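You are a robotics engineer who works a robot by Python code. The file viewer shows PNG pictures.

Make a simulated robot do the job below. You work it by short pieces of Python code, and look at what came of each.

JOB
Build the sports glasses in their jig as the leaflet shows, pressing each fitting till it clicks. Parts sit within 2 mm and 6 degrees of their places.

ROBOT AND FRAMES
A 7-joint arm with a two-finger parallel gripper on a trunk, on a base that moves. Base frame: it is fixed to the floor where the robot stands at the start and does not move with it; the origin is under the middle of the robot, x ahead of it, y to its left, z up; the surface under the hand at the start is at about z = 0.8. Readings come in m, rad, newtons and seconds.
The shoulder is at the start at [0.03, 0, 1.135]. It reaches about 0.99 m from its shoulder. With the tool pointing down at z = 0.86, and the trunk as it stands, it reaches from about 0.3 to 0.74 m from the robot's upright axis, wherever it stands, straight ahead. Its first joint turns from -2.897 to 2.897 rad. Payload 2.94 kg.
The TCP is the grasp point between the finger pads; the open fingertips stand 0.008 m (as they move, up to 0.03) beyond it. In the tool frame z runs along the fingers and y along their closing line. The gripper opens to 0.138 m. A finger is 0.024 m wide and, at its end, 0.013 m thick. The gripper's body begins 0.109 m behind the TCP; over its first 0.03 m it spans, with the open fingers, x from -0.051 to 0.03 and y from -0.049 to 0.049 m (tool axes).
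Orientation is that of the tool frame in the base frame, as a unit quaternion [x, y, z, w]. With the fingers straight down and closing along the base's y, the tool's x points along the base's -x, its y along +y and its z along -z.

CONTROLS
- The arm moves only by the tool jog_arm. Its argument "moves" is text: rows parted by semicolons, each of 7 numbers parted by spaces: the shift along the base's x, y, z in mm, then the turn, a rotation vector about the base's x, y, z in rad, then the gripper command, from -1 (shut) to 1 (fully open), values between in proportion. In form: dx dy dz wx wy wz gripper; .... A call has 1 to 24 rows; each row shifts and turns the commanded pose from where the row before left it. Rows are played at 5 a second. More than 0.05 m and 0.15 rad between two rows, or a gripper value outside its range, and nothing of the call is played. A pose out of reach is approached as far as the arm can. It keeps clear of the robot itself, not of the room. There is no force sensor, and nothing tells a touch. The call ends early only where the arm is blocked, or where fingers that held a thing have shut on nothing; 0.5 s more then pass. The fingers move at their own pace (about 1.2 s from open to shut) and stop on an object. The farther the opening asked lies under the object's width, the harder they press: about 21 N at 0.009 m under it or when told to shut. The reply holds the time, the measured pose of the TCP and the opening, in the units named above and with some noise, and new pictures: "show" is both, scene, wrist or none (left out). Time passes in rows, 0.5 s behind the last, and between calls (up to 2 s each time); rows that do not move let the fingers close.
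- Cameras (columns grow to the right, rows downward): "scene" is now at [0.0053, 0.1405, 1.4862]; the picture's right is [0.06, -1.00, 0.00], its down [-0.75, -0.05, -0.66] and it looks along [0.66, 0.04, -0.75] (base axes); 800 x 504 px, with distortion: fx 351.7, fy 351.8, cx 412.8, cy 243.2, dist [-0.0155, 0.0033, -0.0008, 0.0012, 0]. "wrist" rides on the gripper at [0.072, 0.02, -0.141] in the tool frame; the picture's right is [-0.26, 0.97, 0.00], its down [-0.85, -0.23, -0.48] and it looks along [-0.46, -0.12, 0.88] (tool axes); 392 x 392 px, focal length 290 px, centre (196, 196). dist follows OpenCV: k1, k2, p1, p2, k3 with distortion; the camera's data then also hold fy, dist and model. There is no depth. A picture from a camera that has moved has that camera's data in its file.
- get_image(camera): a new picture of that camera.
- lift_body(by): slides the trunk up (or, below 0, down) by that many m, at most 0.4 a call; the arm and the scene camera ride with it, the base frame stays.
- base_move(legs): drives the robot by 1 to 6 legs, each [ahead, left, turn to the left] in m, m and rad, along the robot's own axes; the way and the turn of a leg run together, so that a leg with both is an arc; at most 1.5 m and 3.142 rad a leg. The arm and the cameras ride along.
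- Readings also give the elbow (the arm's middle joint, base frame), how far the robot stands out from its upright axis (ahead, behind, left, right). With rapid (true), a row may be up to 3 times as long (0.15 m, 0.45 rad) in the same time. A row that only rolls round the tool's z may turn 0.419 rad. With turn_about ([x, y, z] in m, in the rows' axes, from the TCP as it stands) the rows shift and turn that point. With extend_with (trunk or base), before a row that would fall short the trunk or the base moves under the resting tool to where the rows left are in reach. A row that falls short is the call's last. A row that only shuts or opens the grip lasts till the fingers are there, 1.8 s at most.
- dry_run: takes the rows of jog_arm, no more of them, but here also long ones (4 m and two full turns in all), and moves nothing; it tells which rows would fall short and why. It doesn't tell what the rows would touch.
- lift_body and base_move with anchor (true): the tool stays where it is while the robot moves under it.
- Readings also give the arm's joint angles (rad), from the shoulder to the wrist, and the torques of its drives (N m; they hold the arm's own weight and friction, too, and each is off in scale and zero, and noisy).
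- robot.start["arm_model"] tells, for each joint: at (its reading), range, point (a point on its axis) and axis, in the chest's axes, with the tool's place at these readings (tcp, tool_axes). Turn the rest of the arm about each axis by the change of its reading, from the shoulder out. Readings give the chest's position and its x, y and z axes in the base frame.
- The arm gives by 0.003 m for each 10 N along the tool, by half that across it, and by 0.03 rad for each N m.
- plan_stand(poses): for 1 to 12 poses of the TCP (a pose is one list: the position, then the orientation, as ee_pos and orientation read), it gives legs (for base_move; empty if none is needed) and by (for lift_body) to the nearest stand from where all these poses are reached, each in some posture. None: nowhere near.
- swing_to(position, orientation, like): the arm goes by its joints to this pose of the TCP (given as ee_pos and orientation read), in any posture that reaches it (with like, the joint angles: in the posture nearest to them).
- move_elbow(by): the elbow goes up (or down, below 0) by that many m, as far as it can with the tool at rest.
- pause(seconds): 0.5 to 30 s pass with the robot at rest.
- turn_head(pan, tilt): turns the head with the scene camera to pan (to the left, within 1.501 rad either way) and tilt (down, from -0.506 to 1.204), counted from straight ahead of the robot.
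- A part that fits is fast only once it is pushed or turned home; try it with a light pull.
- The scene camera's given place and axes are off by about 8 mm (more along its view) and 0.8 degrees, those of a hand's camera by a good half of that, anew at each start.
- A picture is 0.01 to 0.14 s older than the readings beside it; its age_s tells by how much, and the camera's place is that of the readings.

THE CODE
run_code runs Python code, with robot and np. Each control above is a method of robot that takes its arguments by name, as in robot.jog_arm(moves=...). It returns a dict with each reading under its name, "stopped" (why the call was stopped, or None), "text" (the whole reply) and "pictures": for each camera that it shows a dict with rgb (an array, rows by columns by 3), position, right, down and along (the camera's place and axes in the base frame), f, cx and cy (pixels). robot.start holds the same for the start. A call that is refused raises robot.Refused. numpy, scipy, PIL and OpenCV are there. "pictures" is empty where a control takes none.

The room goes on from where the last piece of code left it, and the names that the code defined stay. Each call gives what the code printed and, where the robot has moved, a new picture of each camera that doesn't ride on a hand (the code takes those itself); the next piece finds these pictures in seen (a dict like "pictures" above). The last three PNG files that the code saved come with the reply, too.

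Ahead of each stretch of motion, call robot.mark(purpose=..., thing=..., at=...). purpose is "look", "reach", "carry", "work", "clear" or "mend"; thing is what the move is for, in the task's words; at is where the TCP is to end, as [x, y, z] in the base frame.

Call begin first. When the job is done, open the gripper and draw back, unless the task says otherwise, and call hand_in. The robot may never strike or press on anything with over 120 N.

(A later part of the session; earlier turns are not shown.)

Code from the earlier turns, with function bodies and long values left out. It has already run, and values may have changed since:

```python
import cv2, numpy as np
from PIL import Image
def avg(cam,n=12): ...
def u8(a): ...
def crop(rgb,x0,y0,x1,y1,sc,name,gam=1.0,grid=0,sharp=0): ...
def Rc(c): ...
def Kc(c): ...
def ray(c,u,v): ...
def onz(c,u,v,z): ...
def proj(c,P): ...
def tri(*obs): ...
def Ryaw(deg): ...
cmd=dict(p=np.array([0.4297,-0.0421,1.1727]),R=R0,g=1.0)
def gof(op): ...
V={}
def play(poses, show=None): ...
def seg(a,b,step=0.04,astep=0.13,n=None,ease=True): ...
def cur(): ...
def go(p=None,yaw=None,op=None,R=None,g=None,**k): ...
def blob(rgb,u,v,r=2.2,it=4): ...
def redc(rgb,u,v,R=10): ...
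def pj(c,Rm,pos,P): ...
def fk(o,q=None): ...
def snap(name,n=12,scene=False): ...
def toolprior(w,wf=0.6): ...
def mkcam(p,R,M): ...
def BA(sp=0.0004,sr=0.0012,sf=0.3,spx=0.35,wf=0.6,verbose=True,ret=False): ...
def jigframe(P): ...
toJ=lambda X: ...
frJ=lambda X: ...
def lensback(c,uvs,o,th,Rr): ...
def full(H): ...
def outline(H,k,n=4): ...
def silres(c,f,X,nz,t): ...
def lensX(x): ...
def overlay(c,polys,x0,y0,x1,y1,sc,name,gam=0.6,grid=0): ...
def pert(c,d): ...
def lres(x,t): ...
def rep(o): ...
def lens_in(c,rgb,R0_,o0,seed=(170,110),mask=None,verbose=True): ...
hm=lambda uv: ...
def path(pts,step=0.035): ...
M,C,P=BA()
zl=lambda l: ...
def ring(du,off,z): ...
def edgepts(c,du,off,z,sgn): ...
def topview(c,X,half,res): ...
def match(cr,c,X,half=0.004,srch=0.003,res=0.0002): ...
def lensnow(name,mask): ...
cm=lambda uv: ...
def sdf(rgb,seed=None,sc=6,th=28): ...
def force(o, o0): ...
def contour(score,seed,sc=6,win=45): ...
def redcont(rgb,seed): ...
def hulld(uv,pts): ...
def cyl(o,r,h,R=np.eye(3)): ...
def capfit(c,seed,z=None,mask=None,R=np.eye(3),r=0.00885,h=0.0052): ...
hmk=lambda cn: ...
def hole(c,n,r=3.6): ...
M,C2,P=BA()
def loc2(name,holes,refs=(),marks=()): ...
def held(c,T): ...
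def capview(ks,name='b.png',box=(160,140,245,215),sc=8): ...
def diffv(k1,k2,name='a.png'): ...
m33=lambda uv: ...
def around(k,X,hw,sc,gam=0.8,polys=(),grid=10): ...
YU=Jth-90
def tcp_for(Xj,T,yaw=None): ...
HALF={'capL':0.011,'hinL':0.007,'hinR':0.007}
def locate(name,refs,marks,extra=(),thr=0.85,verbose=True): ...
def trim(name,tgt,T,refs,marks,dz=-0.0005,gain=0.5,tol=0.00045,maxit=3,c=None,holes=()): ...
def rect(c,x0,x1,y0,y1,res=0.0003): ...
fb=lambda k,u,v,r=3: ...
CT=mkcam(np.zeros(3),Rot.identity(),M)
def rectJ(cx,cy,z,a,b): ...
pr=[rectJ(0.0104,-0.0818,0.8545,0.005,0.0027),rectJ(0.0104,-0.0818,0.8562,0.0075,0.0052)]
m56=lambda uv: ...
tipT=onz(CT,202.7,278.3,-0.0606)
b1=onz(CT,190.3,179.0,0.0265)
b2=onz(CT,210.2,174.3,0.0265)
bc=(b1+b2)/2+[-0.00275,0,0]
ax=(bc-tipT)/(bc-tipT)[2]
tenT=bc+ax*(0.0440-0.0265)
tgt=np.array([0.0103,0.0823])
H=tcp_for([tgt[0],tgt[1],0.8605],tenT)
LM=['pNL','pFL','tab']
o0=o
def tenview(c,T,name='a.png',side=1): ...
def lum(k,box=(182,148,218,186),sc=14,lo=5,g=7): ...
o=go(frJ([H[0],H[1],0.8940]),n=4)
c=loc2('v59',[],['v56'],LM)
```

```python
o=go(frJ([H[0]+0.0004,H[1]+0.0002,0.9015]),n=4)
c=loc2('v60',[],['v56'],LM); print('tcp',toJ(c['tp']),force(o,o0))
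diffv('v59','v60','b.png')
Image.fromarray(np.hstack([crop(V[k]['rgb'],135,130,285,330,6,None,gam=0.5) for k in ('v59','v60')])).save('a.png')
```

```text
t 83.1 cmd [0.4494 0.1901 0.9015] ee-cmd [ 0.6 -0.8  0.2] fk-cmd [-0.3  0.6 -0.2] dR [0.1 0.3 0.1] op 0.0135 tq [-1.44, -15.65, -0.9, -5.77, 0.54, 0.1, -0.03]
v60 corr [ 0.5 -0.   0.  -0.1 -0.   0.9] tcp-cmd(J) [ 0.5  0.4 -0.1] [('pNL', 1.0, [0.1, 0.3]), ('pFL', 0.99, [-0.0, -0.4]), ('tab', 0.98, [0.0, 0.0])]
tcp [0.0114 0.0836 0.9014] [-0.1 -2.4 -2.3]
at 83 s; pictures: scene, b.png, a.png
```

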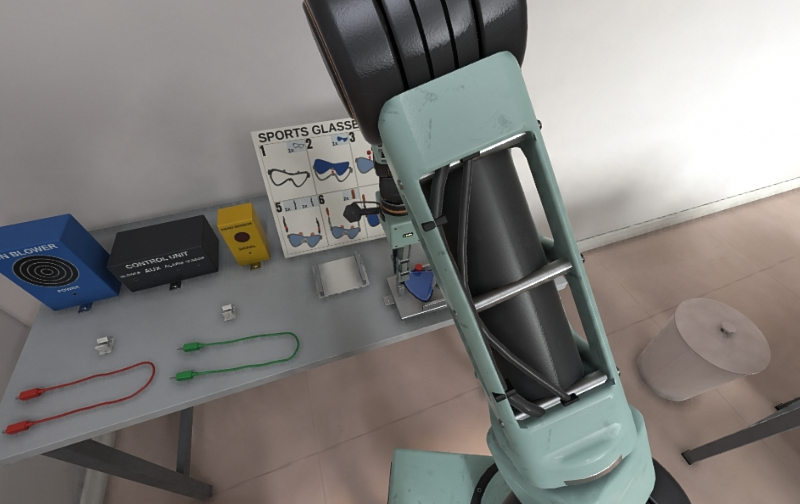

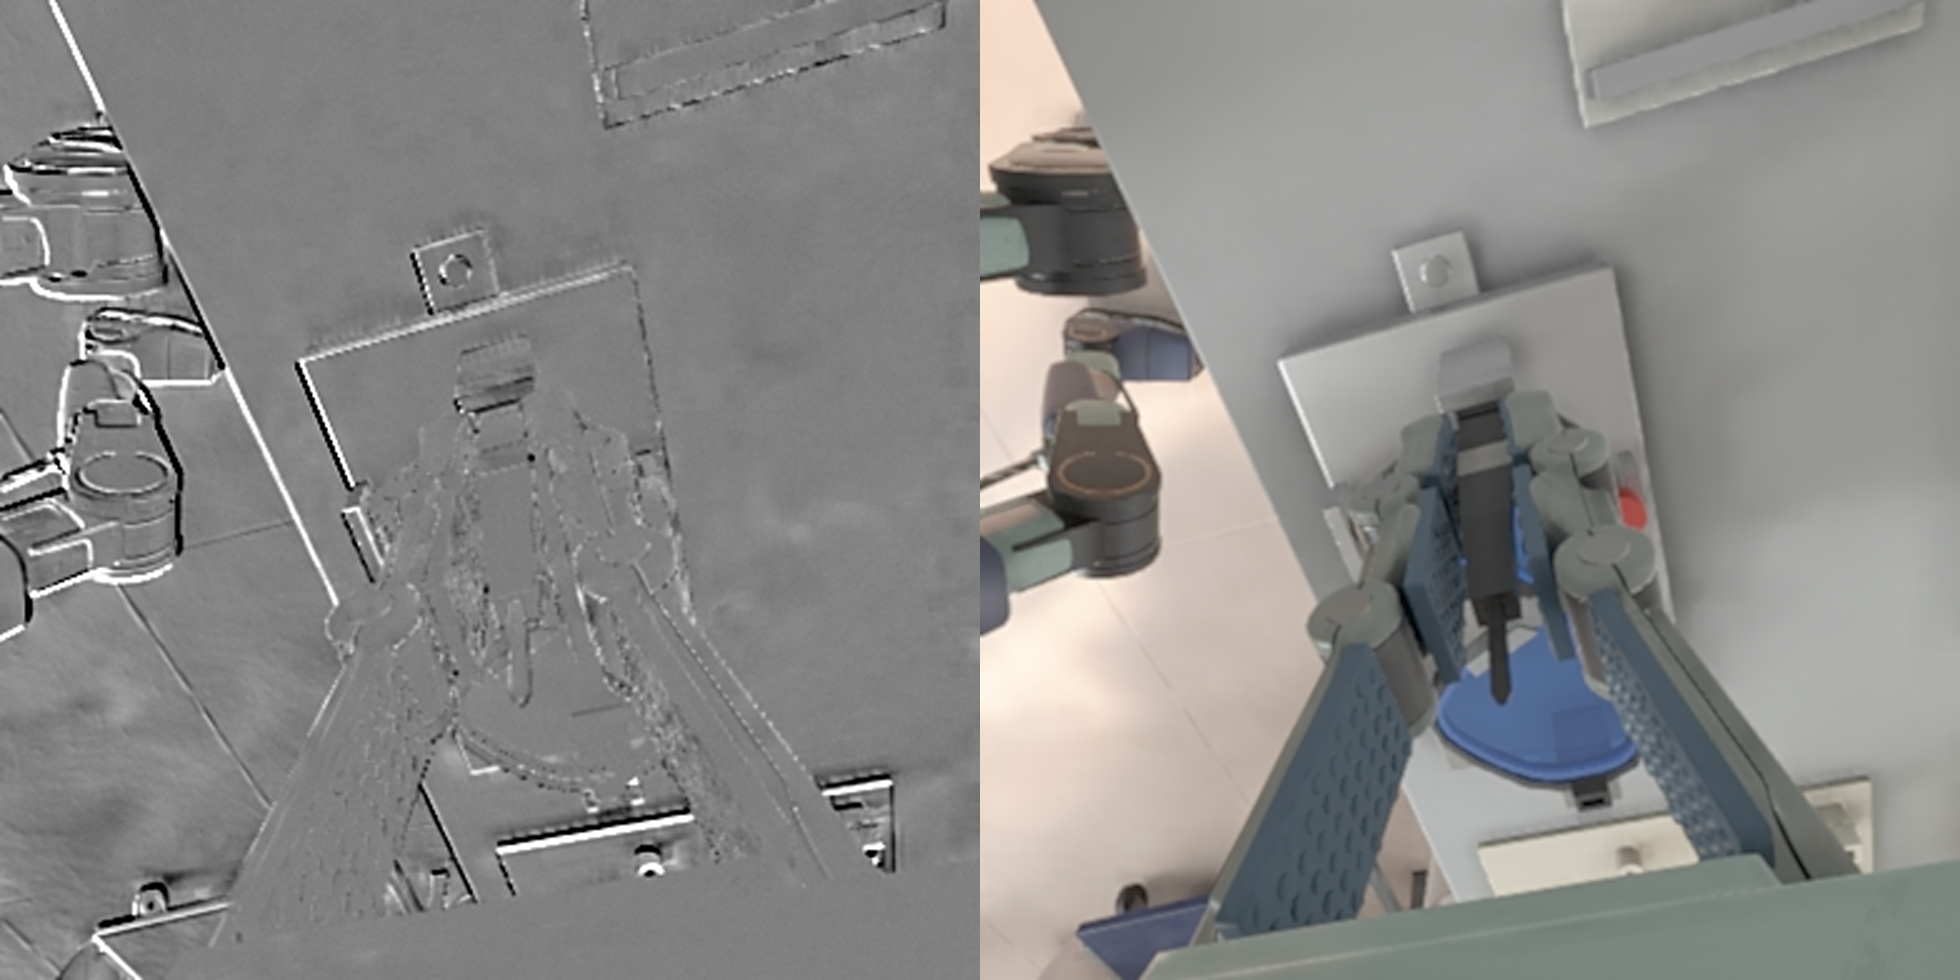

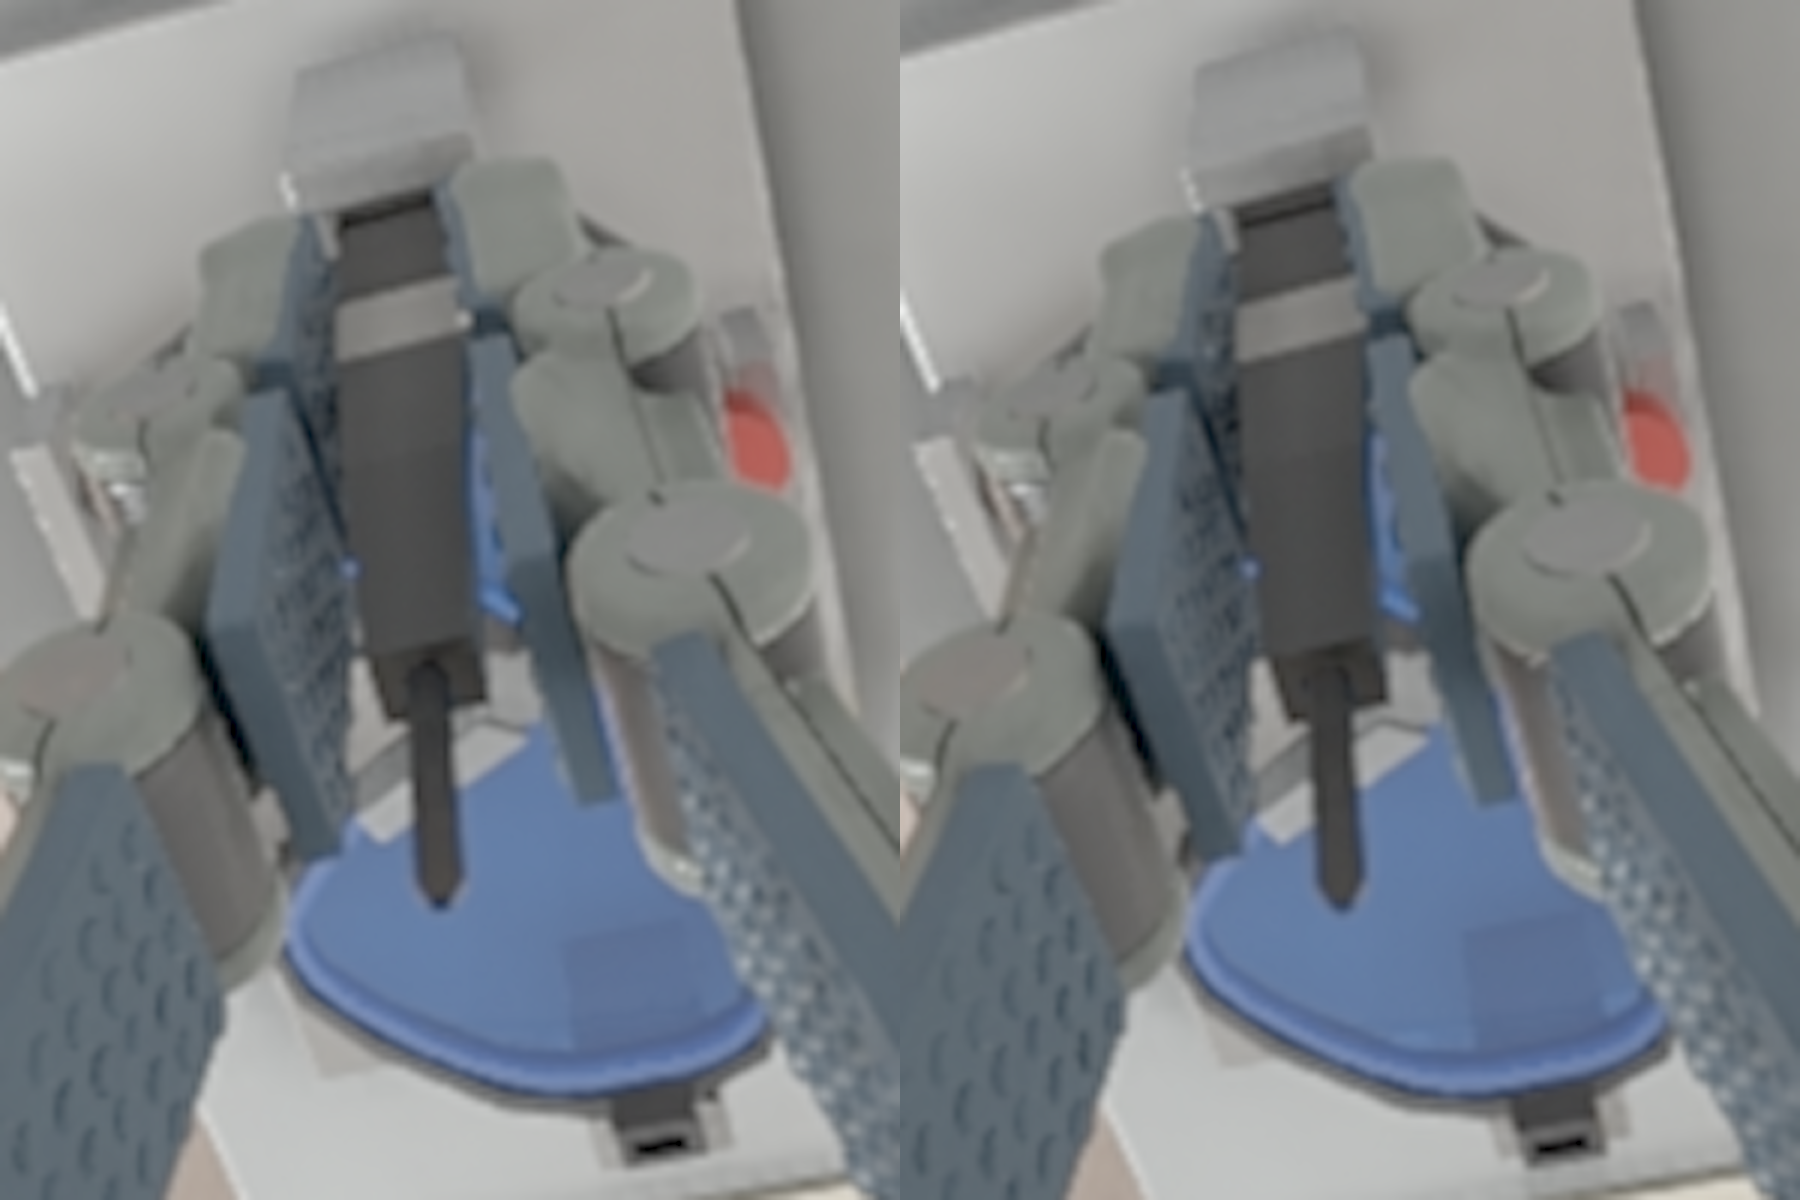

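```python
robot.mark(purpose='clear',thing='white temple',at=list(frJ([0.011,0.045,0.908])))
a=cur(); b=(frJ([0.0106,0.0831,0.8988]),a[1],a[2]); d=(frJ([0.0106,0.0831,0.8995]),a[1],gof(0.034))
play(seg(a,b,n=2)+seg(b,d,n=3))
c=loc2('v61',[],['v56'],LM)
robot.mark(purpose='reach',thing='yellow temple',at=list(frJ([0.1136,-0.2581,0.860])))
path([(frJ([0.0106,0.070,0.903]),YU,0.034),(frJ([0.012,0.040,0.909]),YU,0.034),(frJ([0.025,0.005,0.911]),YU,0.034,0.04),(frJ([0.100,-0.125,0.905]),YU,0.034,0.04),(frJ([0.112,-0.165,0.898]),YU,0.034,0.045),(frJ([0.114,-0.200,0.888]),YU,0.034,0.04),(frJ([0.114,-0.230,0.877]),YU,0.034),(frJ([0.1138,-0.249,0.868]),YU,0.032),(frJ([0.1137,-0.256,0.863]),YU,0.028),(frJ([0.1136,-0.2581,0.8615]),YU,0.025)])
c=loc2('v62',['holdA','holdN'],['v54','v55'],['tFL']); print(toJ(c['tp']))
crop(c['rgb'],0,0,392,392,3,'a.png',grid=20,sharp=0.7,gam=0.7)
Image.fromarray(np.hstack([crop(V[k]['rgb'],170,150,245,295,10,None,grid=10,sharp=0.7,gam=0.55) for k in ('v61','v62')])).save('b.png')
```

```text
t 84.6 cmd [0.4491 0.1899 0.8995] ee-cmd [-1.3  0.1 -0.2] fk-cmd [-0.8 -0.1  0. ] dR [ 3.8 -2.   3.4] op 0.0341 tq [0.28, -14.72, -2.21, -5.01, 0.08, -0.02, -0.05]
v61 corr [ 0.6 -0.2  0.2 -0.1 -0.1  0.4] tcp-cmd(J) [-0.4  0.1  0.2] [('pNL', 0.99, [-0.0, 0.2]), ('pFL', 0.99, [0.0, -0.1]), ('tab', 0.98, [0.0, 0.0])]
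t 87.5 cmd [ 0.6802 -0.0814  0.8615] ee-cmd [-1.   2.3  0.2] fk-cmd [-0.5  0.7  0. ] dR [2.2 4.3 3. ] op 0.0250 tq [0.18, -22.01, -2.34, -6.05, 0.12, -0.05, -0.09]
v62 corr [-0.2 -0.5  0.3 -0.3  0.2 -2.6] tcp-cmd(J) [-0.6  1.4  0.4] [('tFL', 0.95, [0.2, 0.4]), ('holdA', 1.0, [-0.2, -0.3]), ('holdN', 1.0, [-0.1, 0.0])]
[ 0.113  -0.2567  0.8619]
at 88 s; pictures: scene, a.png, b.png
```

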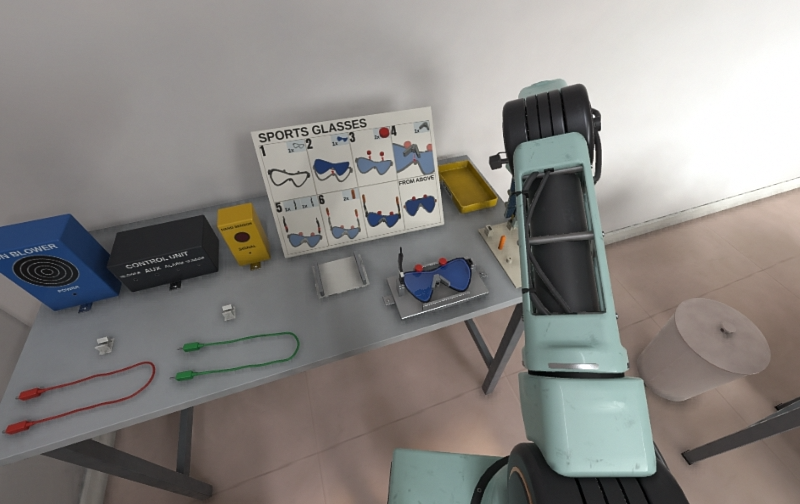

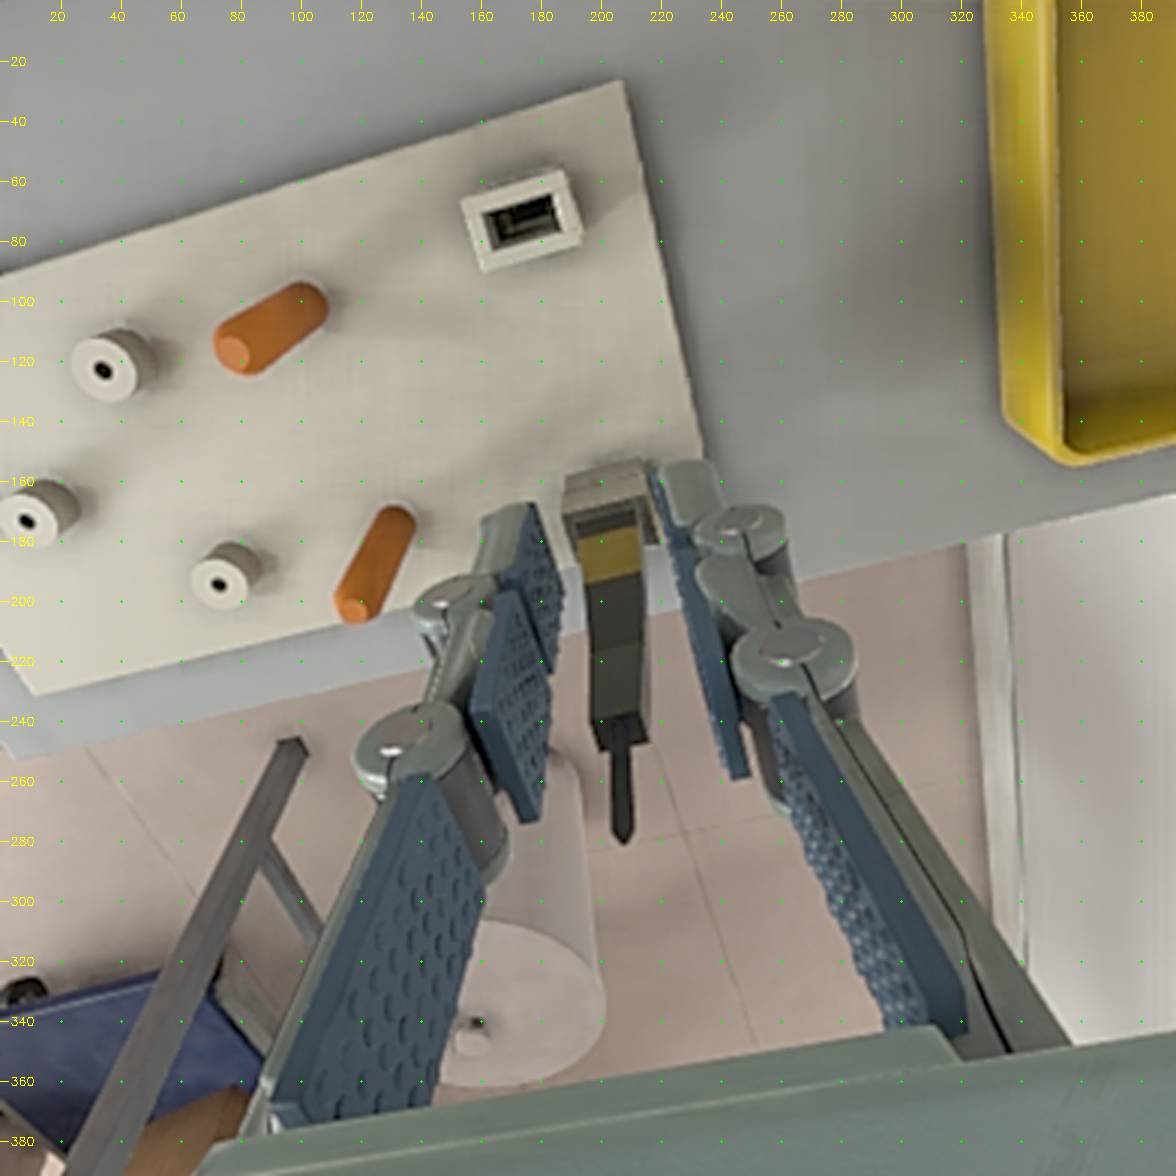

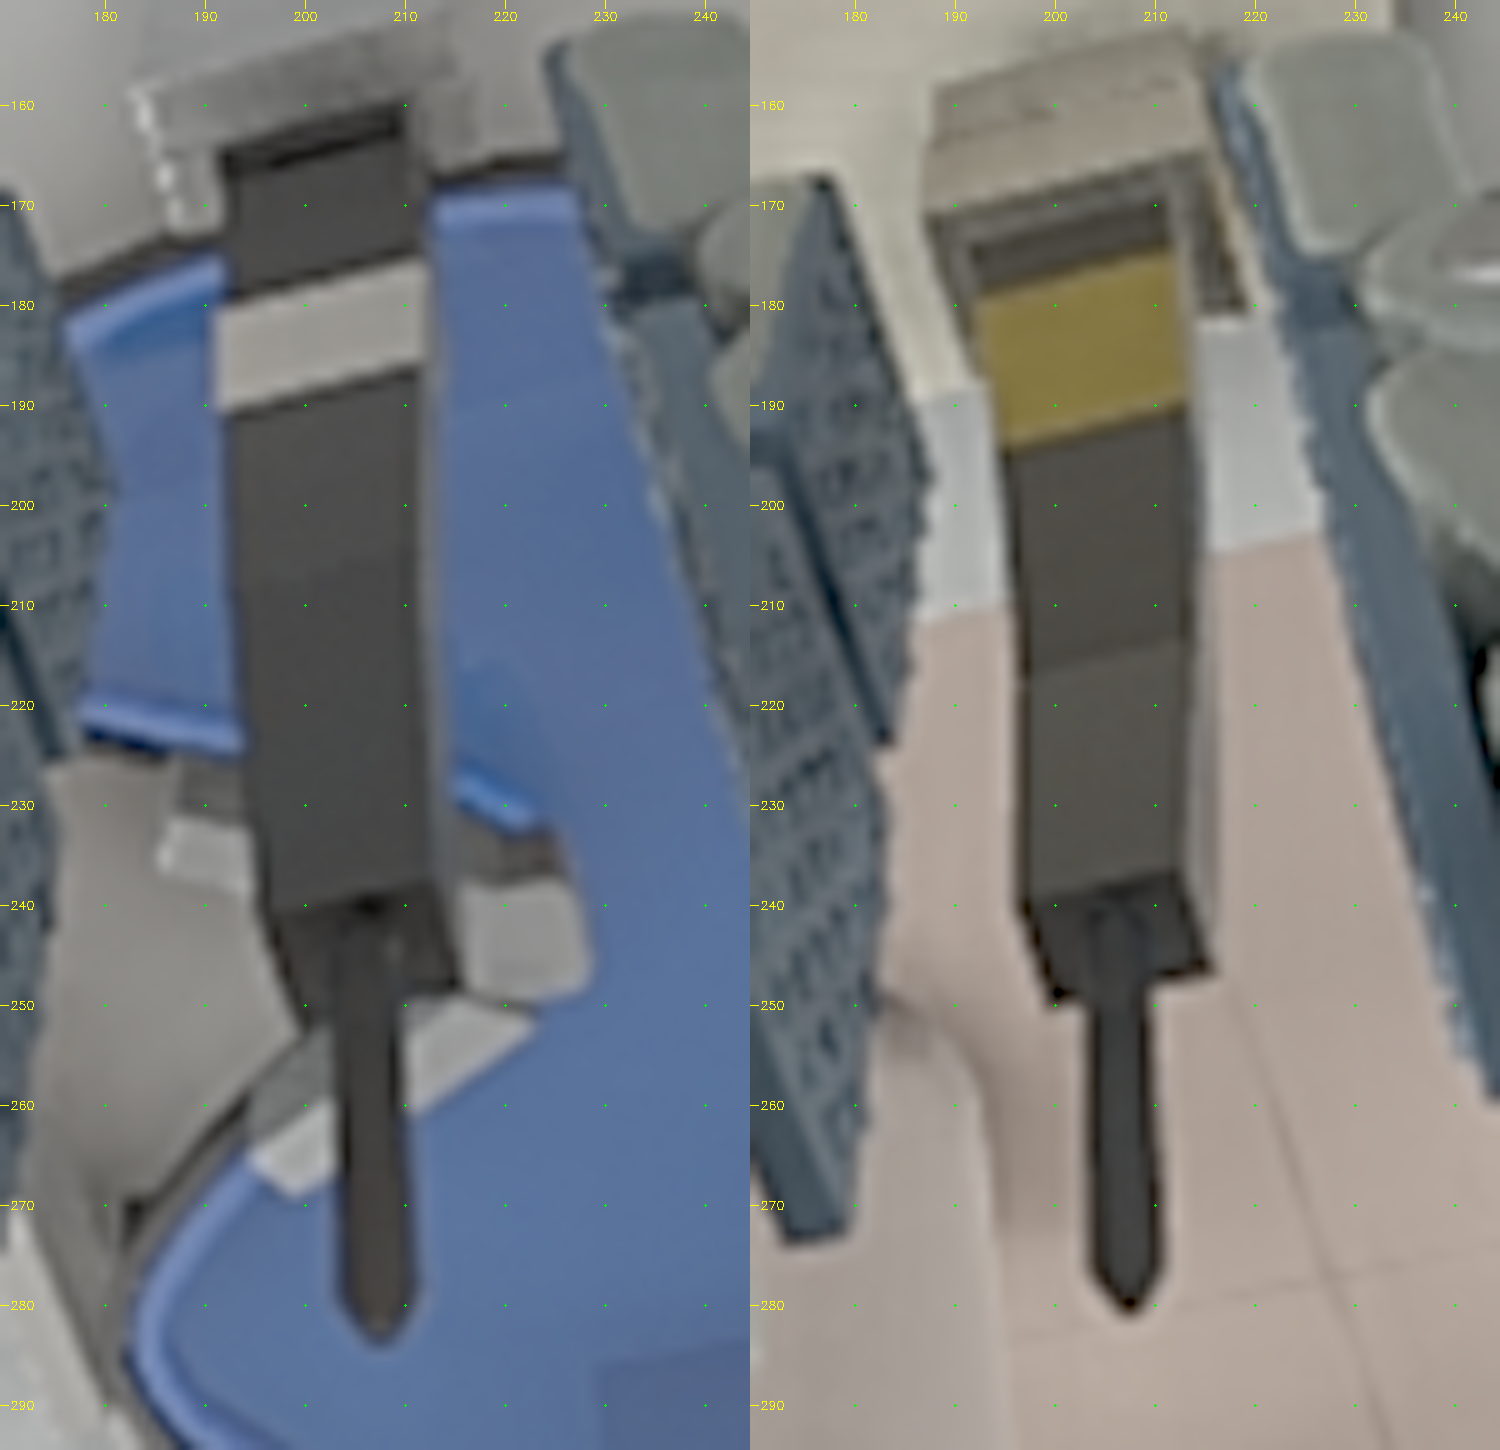

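```python
o0=V['v62']['o']
a=cur(); b=(frJ([0.1138,-0.2583,0.8605]),a[1],gof(0.017)); d=(b[0],a[1],-1.0)
o=play(seg(a,b,n=2)+seg(b,d,n=3))
c=loc2('v63',['holdA','holdN'],['v62'],['tFL']); print(toJ(c['tp']),force(o,o0))
assert 0.011<o['opening']<0.016
H=np.array([0.0107,-0.0806,0.900])
robot.mark(purpose='carry',thing='yellow temple',at=list(frJ(H)))
s0=toJ(cmd['p'])
path([(frJ(s0+[0,0,0.024]),None,None,0.008),(frJ(s0+[0,0.002,0.046]),None,None),(frJ(s0+[-0.012,0.022,0.070]),None,None,0.04),(frJ([H[0]+0.015,H[1]-0.025,0.936]),None,None,0.04),(frJ([H[0]+0.003,H[1]-0.005,0.934]),None,None),(frJ([H[0],H[1],0.930]),None,None)])
c=loc2('v64',[],['v20','v53','v2','v45'],['pNR','tNL','tFL','capL','nbarL']); print(toJ(c['tp']))
overlay(c,pr,0,0,392,392,3,'a.png',grid=20,gam=0.7)
Image.fromarray(np.hstack([crop(V[k]['rgb'],170,140,245,295,10,None,grid=10,sharp=0.7,gam=0.5) for k in ('v63','v64')])).save('b.png')
```

```text
t 89.5 cmd [ 0.6805 -0.0815  0.8605] ee-cmd [0.3 0.7 0.6] fk-cmd [ 0.3 -0.8 -0.1] dR [2.9 3.2 0.7] op 0.0138 tq [0.02, -22.02, -2.1, -6.5, 0.13, 0.05, -0.01]
v63 corr [-0.4  0.   0.1 -0.1  0.1 -1.7] tcp-cmd(J) [-0.3  0.2  0.2] [('tFL', 0.99, [0.1, 0.2]), ('holdA', 1.0, [-0.1, -0.2]), ('holdN', 1.0, [-0.0, -0.0])]
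[ 0.1135 -0.2581  0.8607] [-0.6 -0.   0.1]
t 92.2 cmd [0.5148 0.0399 0.93  ] ee-cmd [ 0.2  1.1 -0.3] fk-cmd [ 0.2 -0.2 -1.4] dR [2.6 5.6 1.9] op 0.0138 tq [-0.15, -15.43, -2.03, -4.86, 0.14, -0.08, -0.07]
v64 corr [ 1.   0.4  0.5  0.2 -0.9  0.2] tcp-cmd(J) [ 1.3  0.3 -0.8] [('pNR', 0.89, [-0.1, -0.0]), ('tFL', 0.95, [0.3, 0.0])]
[ 0.012  -0.0803  0.9292]
at 92 s; pictures: scene, a.png, b.png
```

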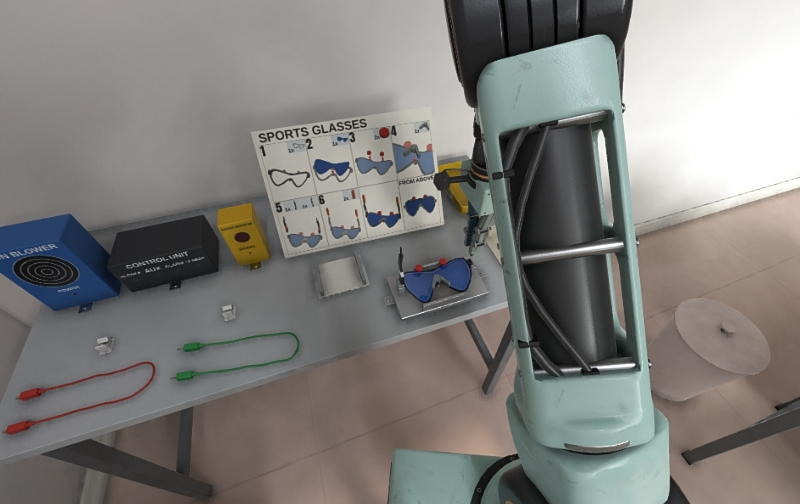

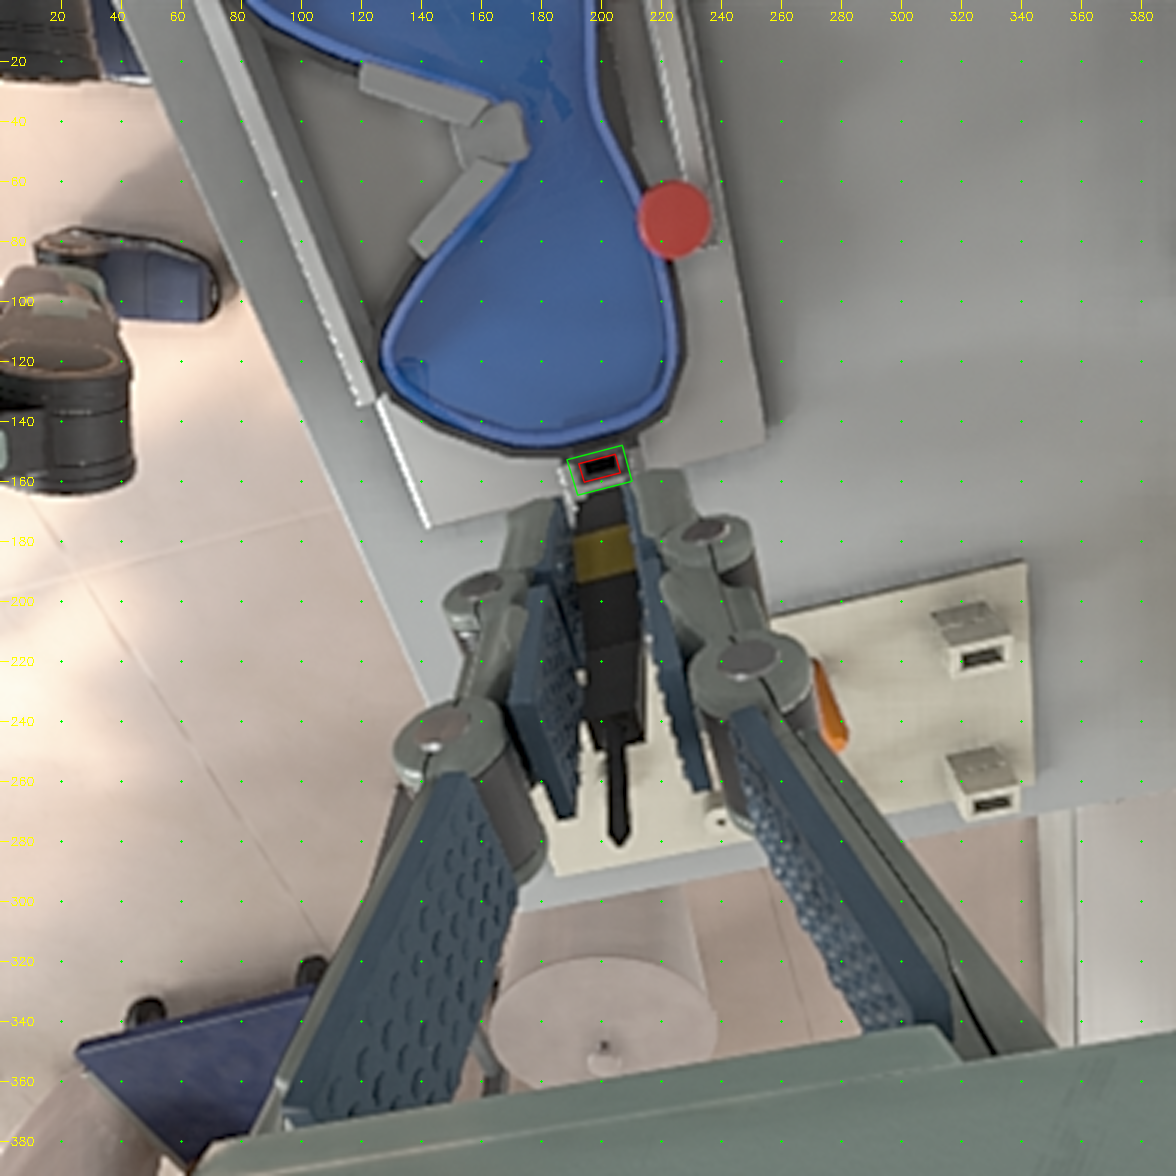

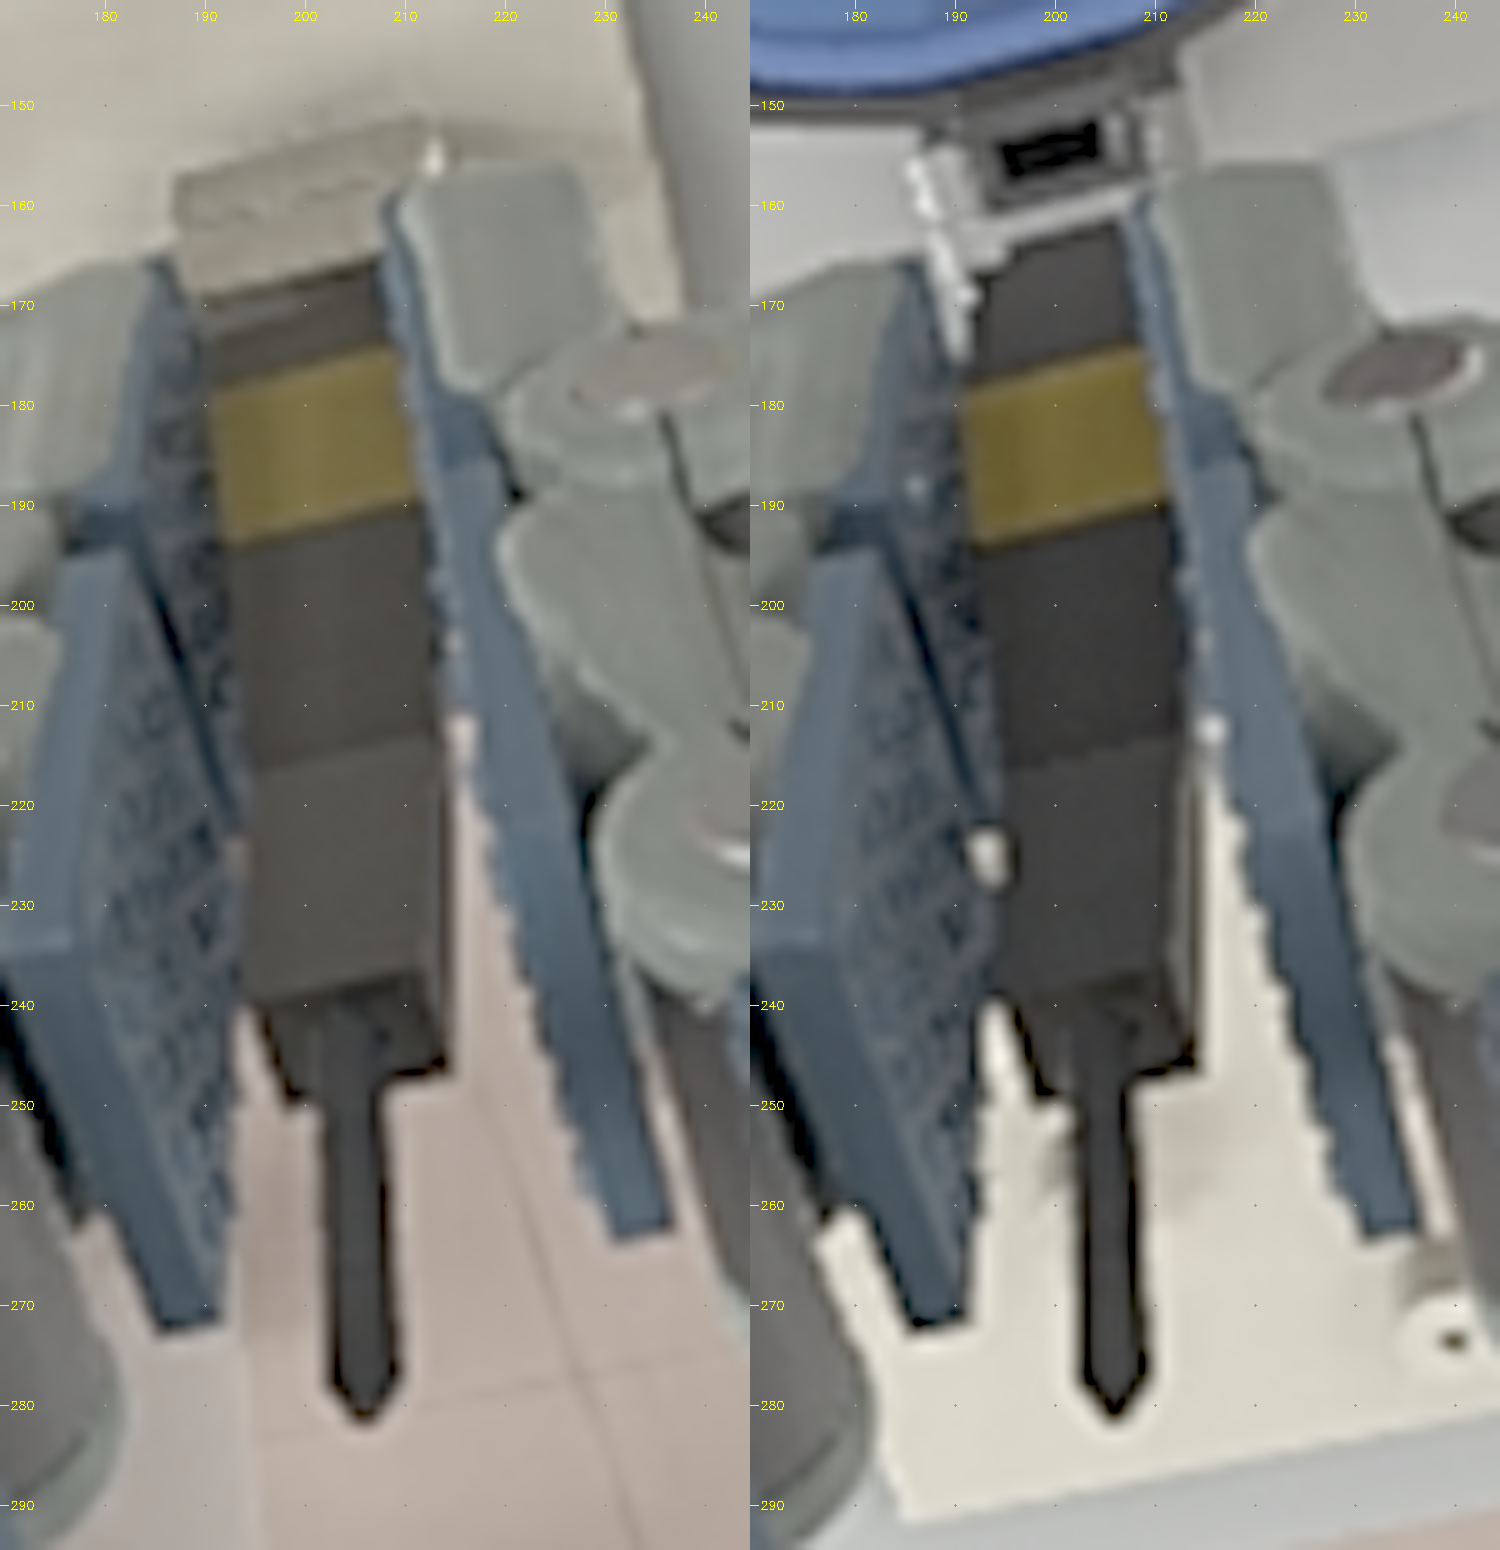

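```python
c=C['v64']; tgt=toJ(onz(c,199.5,154.6,0.8545))[:2]; print('socket',tgt)
tipT=onz(CT,205.9,278.6,-0.0604); b1=onz(CT,190.7,178.2,0.0267); b2=onz(CT,210.2,173.6,0.0267); print(tipT,b1,b2)
bc=(b1+b2)/2+[-0.00275,0,0]; ax=(bc-tipT)/(bc-tipT)[2]; print('tilt deg',np.degrees(ax[:2]))
tenT=bc+ax*(0.054-0.0267); print('tenon',tenT,proj(CT,tenT+[0.0017,-0.0035,0]),proj(CT,tenT+[0.0017,0.0035,0]))
X=capfit(c,(224,72),0.8355); print('capR',toJ(X[0])); P['capR']=X[0]+[0,0,0.003]; HALF['capR']=0.011
P['wingR']=onz(c,138,83,0.8392); P['hub']=onz(c,172,44,0.838); HALF['hub']=0.008; P['nbarR']=onz(c,119,135,0.8314)
RM=['capR','wingR','hub','pNR','pFR']
H=tcp_for([tgt[0],tgt[1],0.863],tenT); print(H)
o=go(frJ(H),step=0.004); o0=o
c=loc2('v65',[],['v64'],RM); print('tenon',held(c,tenT))
c,ok=trim('v66',tgt,tenT,['v64'],RM,c=c,dz=-0.001,maxit=2,tol=0.0006); print(ok)
tenview(c,tenT)
```

```text
socket [ 0.0107 -0.081 ]
[-0.0011 -0.0003 -0.0604] [ 0.0026 -0.0067  0.0267] [0.0024 0.0063 0.0267]
tilt deg [0.5668 0.0759]
tenon [-0.     -0.0001  0.054 ] [[195.5511 162.2224]] [[204.8107 159.8264]]
capR [ 0.0441 -0.0296  0.8355]
[ 0.0108 -0.081   0.917 ]
t 93.4 cmd [0.5151 0.0396 0.917 ] ee-cmd [ 1.2  0.3 -1.3] fk-cmd [ 0.3 -1.2 -2.3] dR [2.7 6.8 2.6] op 0.0138 tq [-0.31, -16.06, -2.51, -5.26, 0.1, -0.06, 0.04]
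v65 corr [ 1.1  0.4  0.3 -0.  -0.   0.4] tcp-cmd(J) [ 1.4 -0.7 -1.7] [('capR', 0.97, [0.1, -0.1]), ('wingR', 0.99, [-0.1, 0.1]), ('hub', 0.98, [0.1, -0.1]), ('pNR', 0.99, [0.1, 0.4]), ('pFR', 0.95, [-0.1, -0.2])]
tenon [ 0.0119 -0.0815  0.8613]
t 94.2 cmd [0.5145 0.0396 0.916 ] ee-cmd [ 0.5 -0.8 -1.3] fk-cmd [ 0.7 -0.5 -1.2] dR [2.6 5.1 1.8] op 0.0138 tq [0.03, -15.97, -2.34, -5.04, 0.06, -0.12, -0.11]
v66_0 corr [ 1.   0.6 -0.1  0.2  0.2  0.5] tcp-cmd(J) [ 1.5 -0.2 -1.3] [('capR', 0.97, [0.1, -0.1]), ('wingR', 0.99, [-0.1, 0.1]), ('hub', 0.97, [0.2, -0.0]), ('pNR', 0.99, [0.1, 0.4]), ('pFR', 0.95, [-0.2, -0.6])]
  held [ 0.0114 -0.0808  0.8607] err [0.71 0.25] [0.2 0.1 0.3]
t 94.7 cmd [0.5142 0.0393 0.915 ] ee-cmd [ 0.2 -0.1 -0.3] fk-cmd [-0.4  0.1 -1.6] dR [3.  5.2 3.4] op 0.0138 tq [0.02, -15.28, -2.07, -5.23, 0.14, -0.08, -0.14]
v66_1 corr [ 1.   0.2 -0.   0.   0.3 -0.3] tcp-cmd(J) [ 0.7  0.2 -1.5] [('capR', 0.96, [0.4, 0.0]), ('wingR', 0.99, [-0.1, 0.1]), ('hub', 0.99, [0.2, -0.1]), ('pNR', 0.98, [0.0, 0.3]), ('pFR', 0.89, [-0.7, -0.3])]
  held [ 0.0103 -0.0804  0.8595] err [-0.42  0.57] [-0.7  0.2  2. ]
False
at 95 s; pictures: scene, a.png
```

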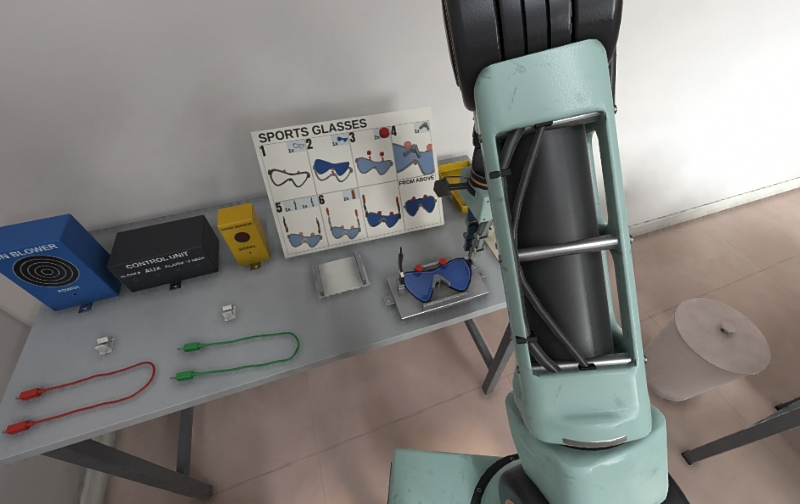

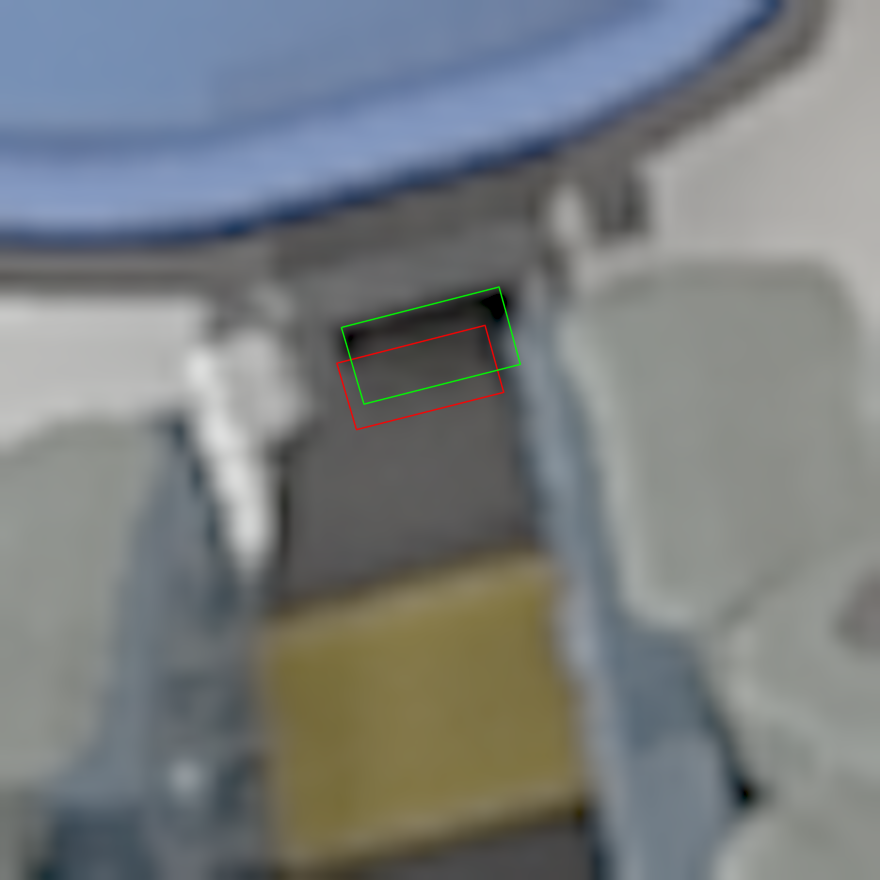

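```python
robot.mark(purpose='work',thing='yellow temple',at=list(frJ([0.0106,-0.081,0.900])))
q=toJ(cmd['p']); print(q)
o=go(frJ([q[0]+0.0003,q[1]-0.0001,0.9045]),n=5)
c=loc2('v67',[],['v65'],RM); print('tenon',held(c,tenT),'tcp',toJ(c['tp']),force(o,o0))
if c['tp'][2]<0.9052:
    o=go(frJ([q[0]+0.0004,q[1],0.8935]),n=5)
    c=loc2('v68',[],['v65'],RM); print('tenon',held(c,tenT),'tcp',toJ(c['tp']),force(o,o0))
    diffv('v67','v68','b.png')
tenview(c,tenT)
```

```text
[ 0.0099 -0.0809  0.915 ]
t 96.0 cmd [0.5145 0.0394 0.9045] ee-cmd [ 0.6  0.1 -0.6] fk-cmd [ 0.2 -0.6 -0.2] dR [1.2 3.7 2.9] op 0.0138 tq [0.4, -15.21, -2.1, -4.75, 0.11, -0.18, -0.09]
v67 corr [ 0.7  1.3 -0.2  0.5 -0.2 -0.1] tcp-cmd(J) [ 1.1  0.8 -0.5] [('capR', 0.96, [0.0, -0.1]), ('wingR', 0.99, [-0.1, 0.0]), ('hub', 0.98, [0.2, 0.1]), ('pNR', 0.99, [-0.0, -0.1]), ('pFR', 0.95, [0.1, -0.1])]
tenon [ 0.0111 -0.08    0.85  ] tcp [ 0.0113 -0.0802  0.904 ] [-0.   0.5  2.1]
t 97.5 cmd [0.5146 0.0395 0.8935] ee-cmd [0.6 0.5 6.5] fk-cmd [ 0.8 -0.3  6.2] dR [4.3 2.8 0.8] op 0.0138 tq [0.99, -10.61, -1.1, -2.16, 0.13, -0.61, -0.11]
v68 corr [ 0.4  0.2 -0.3 -0.1 -0.   1.1] tcp-cmd(J) [ 1.  -0.1  6.1] [('capR', 0.96, [0.0, -0.2]), ('wingR', 0.99, [0.1, -0.0]), ('hub', 0.98, [-0.1, 0.1]), ('pNR', 0.98, [0.2, 0.3]), ('pFR', 0.94, [-0.1, -0.1])]
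tenon [ 0.0111 -0.0807  0.8456] tcp [ 0.0113 -0.081   0.8996] [-0.2  1.2 12.6]
at 97 s; pictures: scene, b.png, a.png
```

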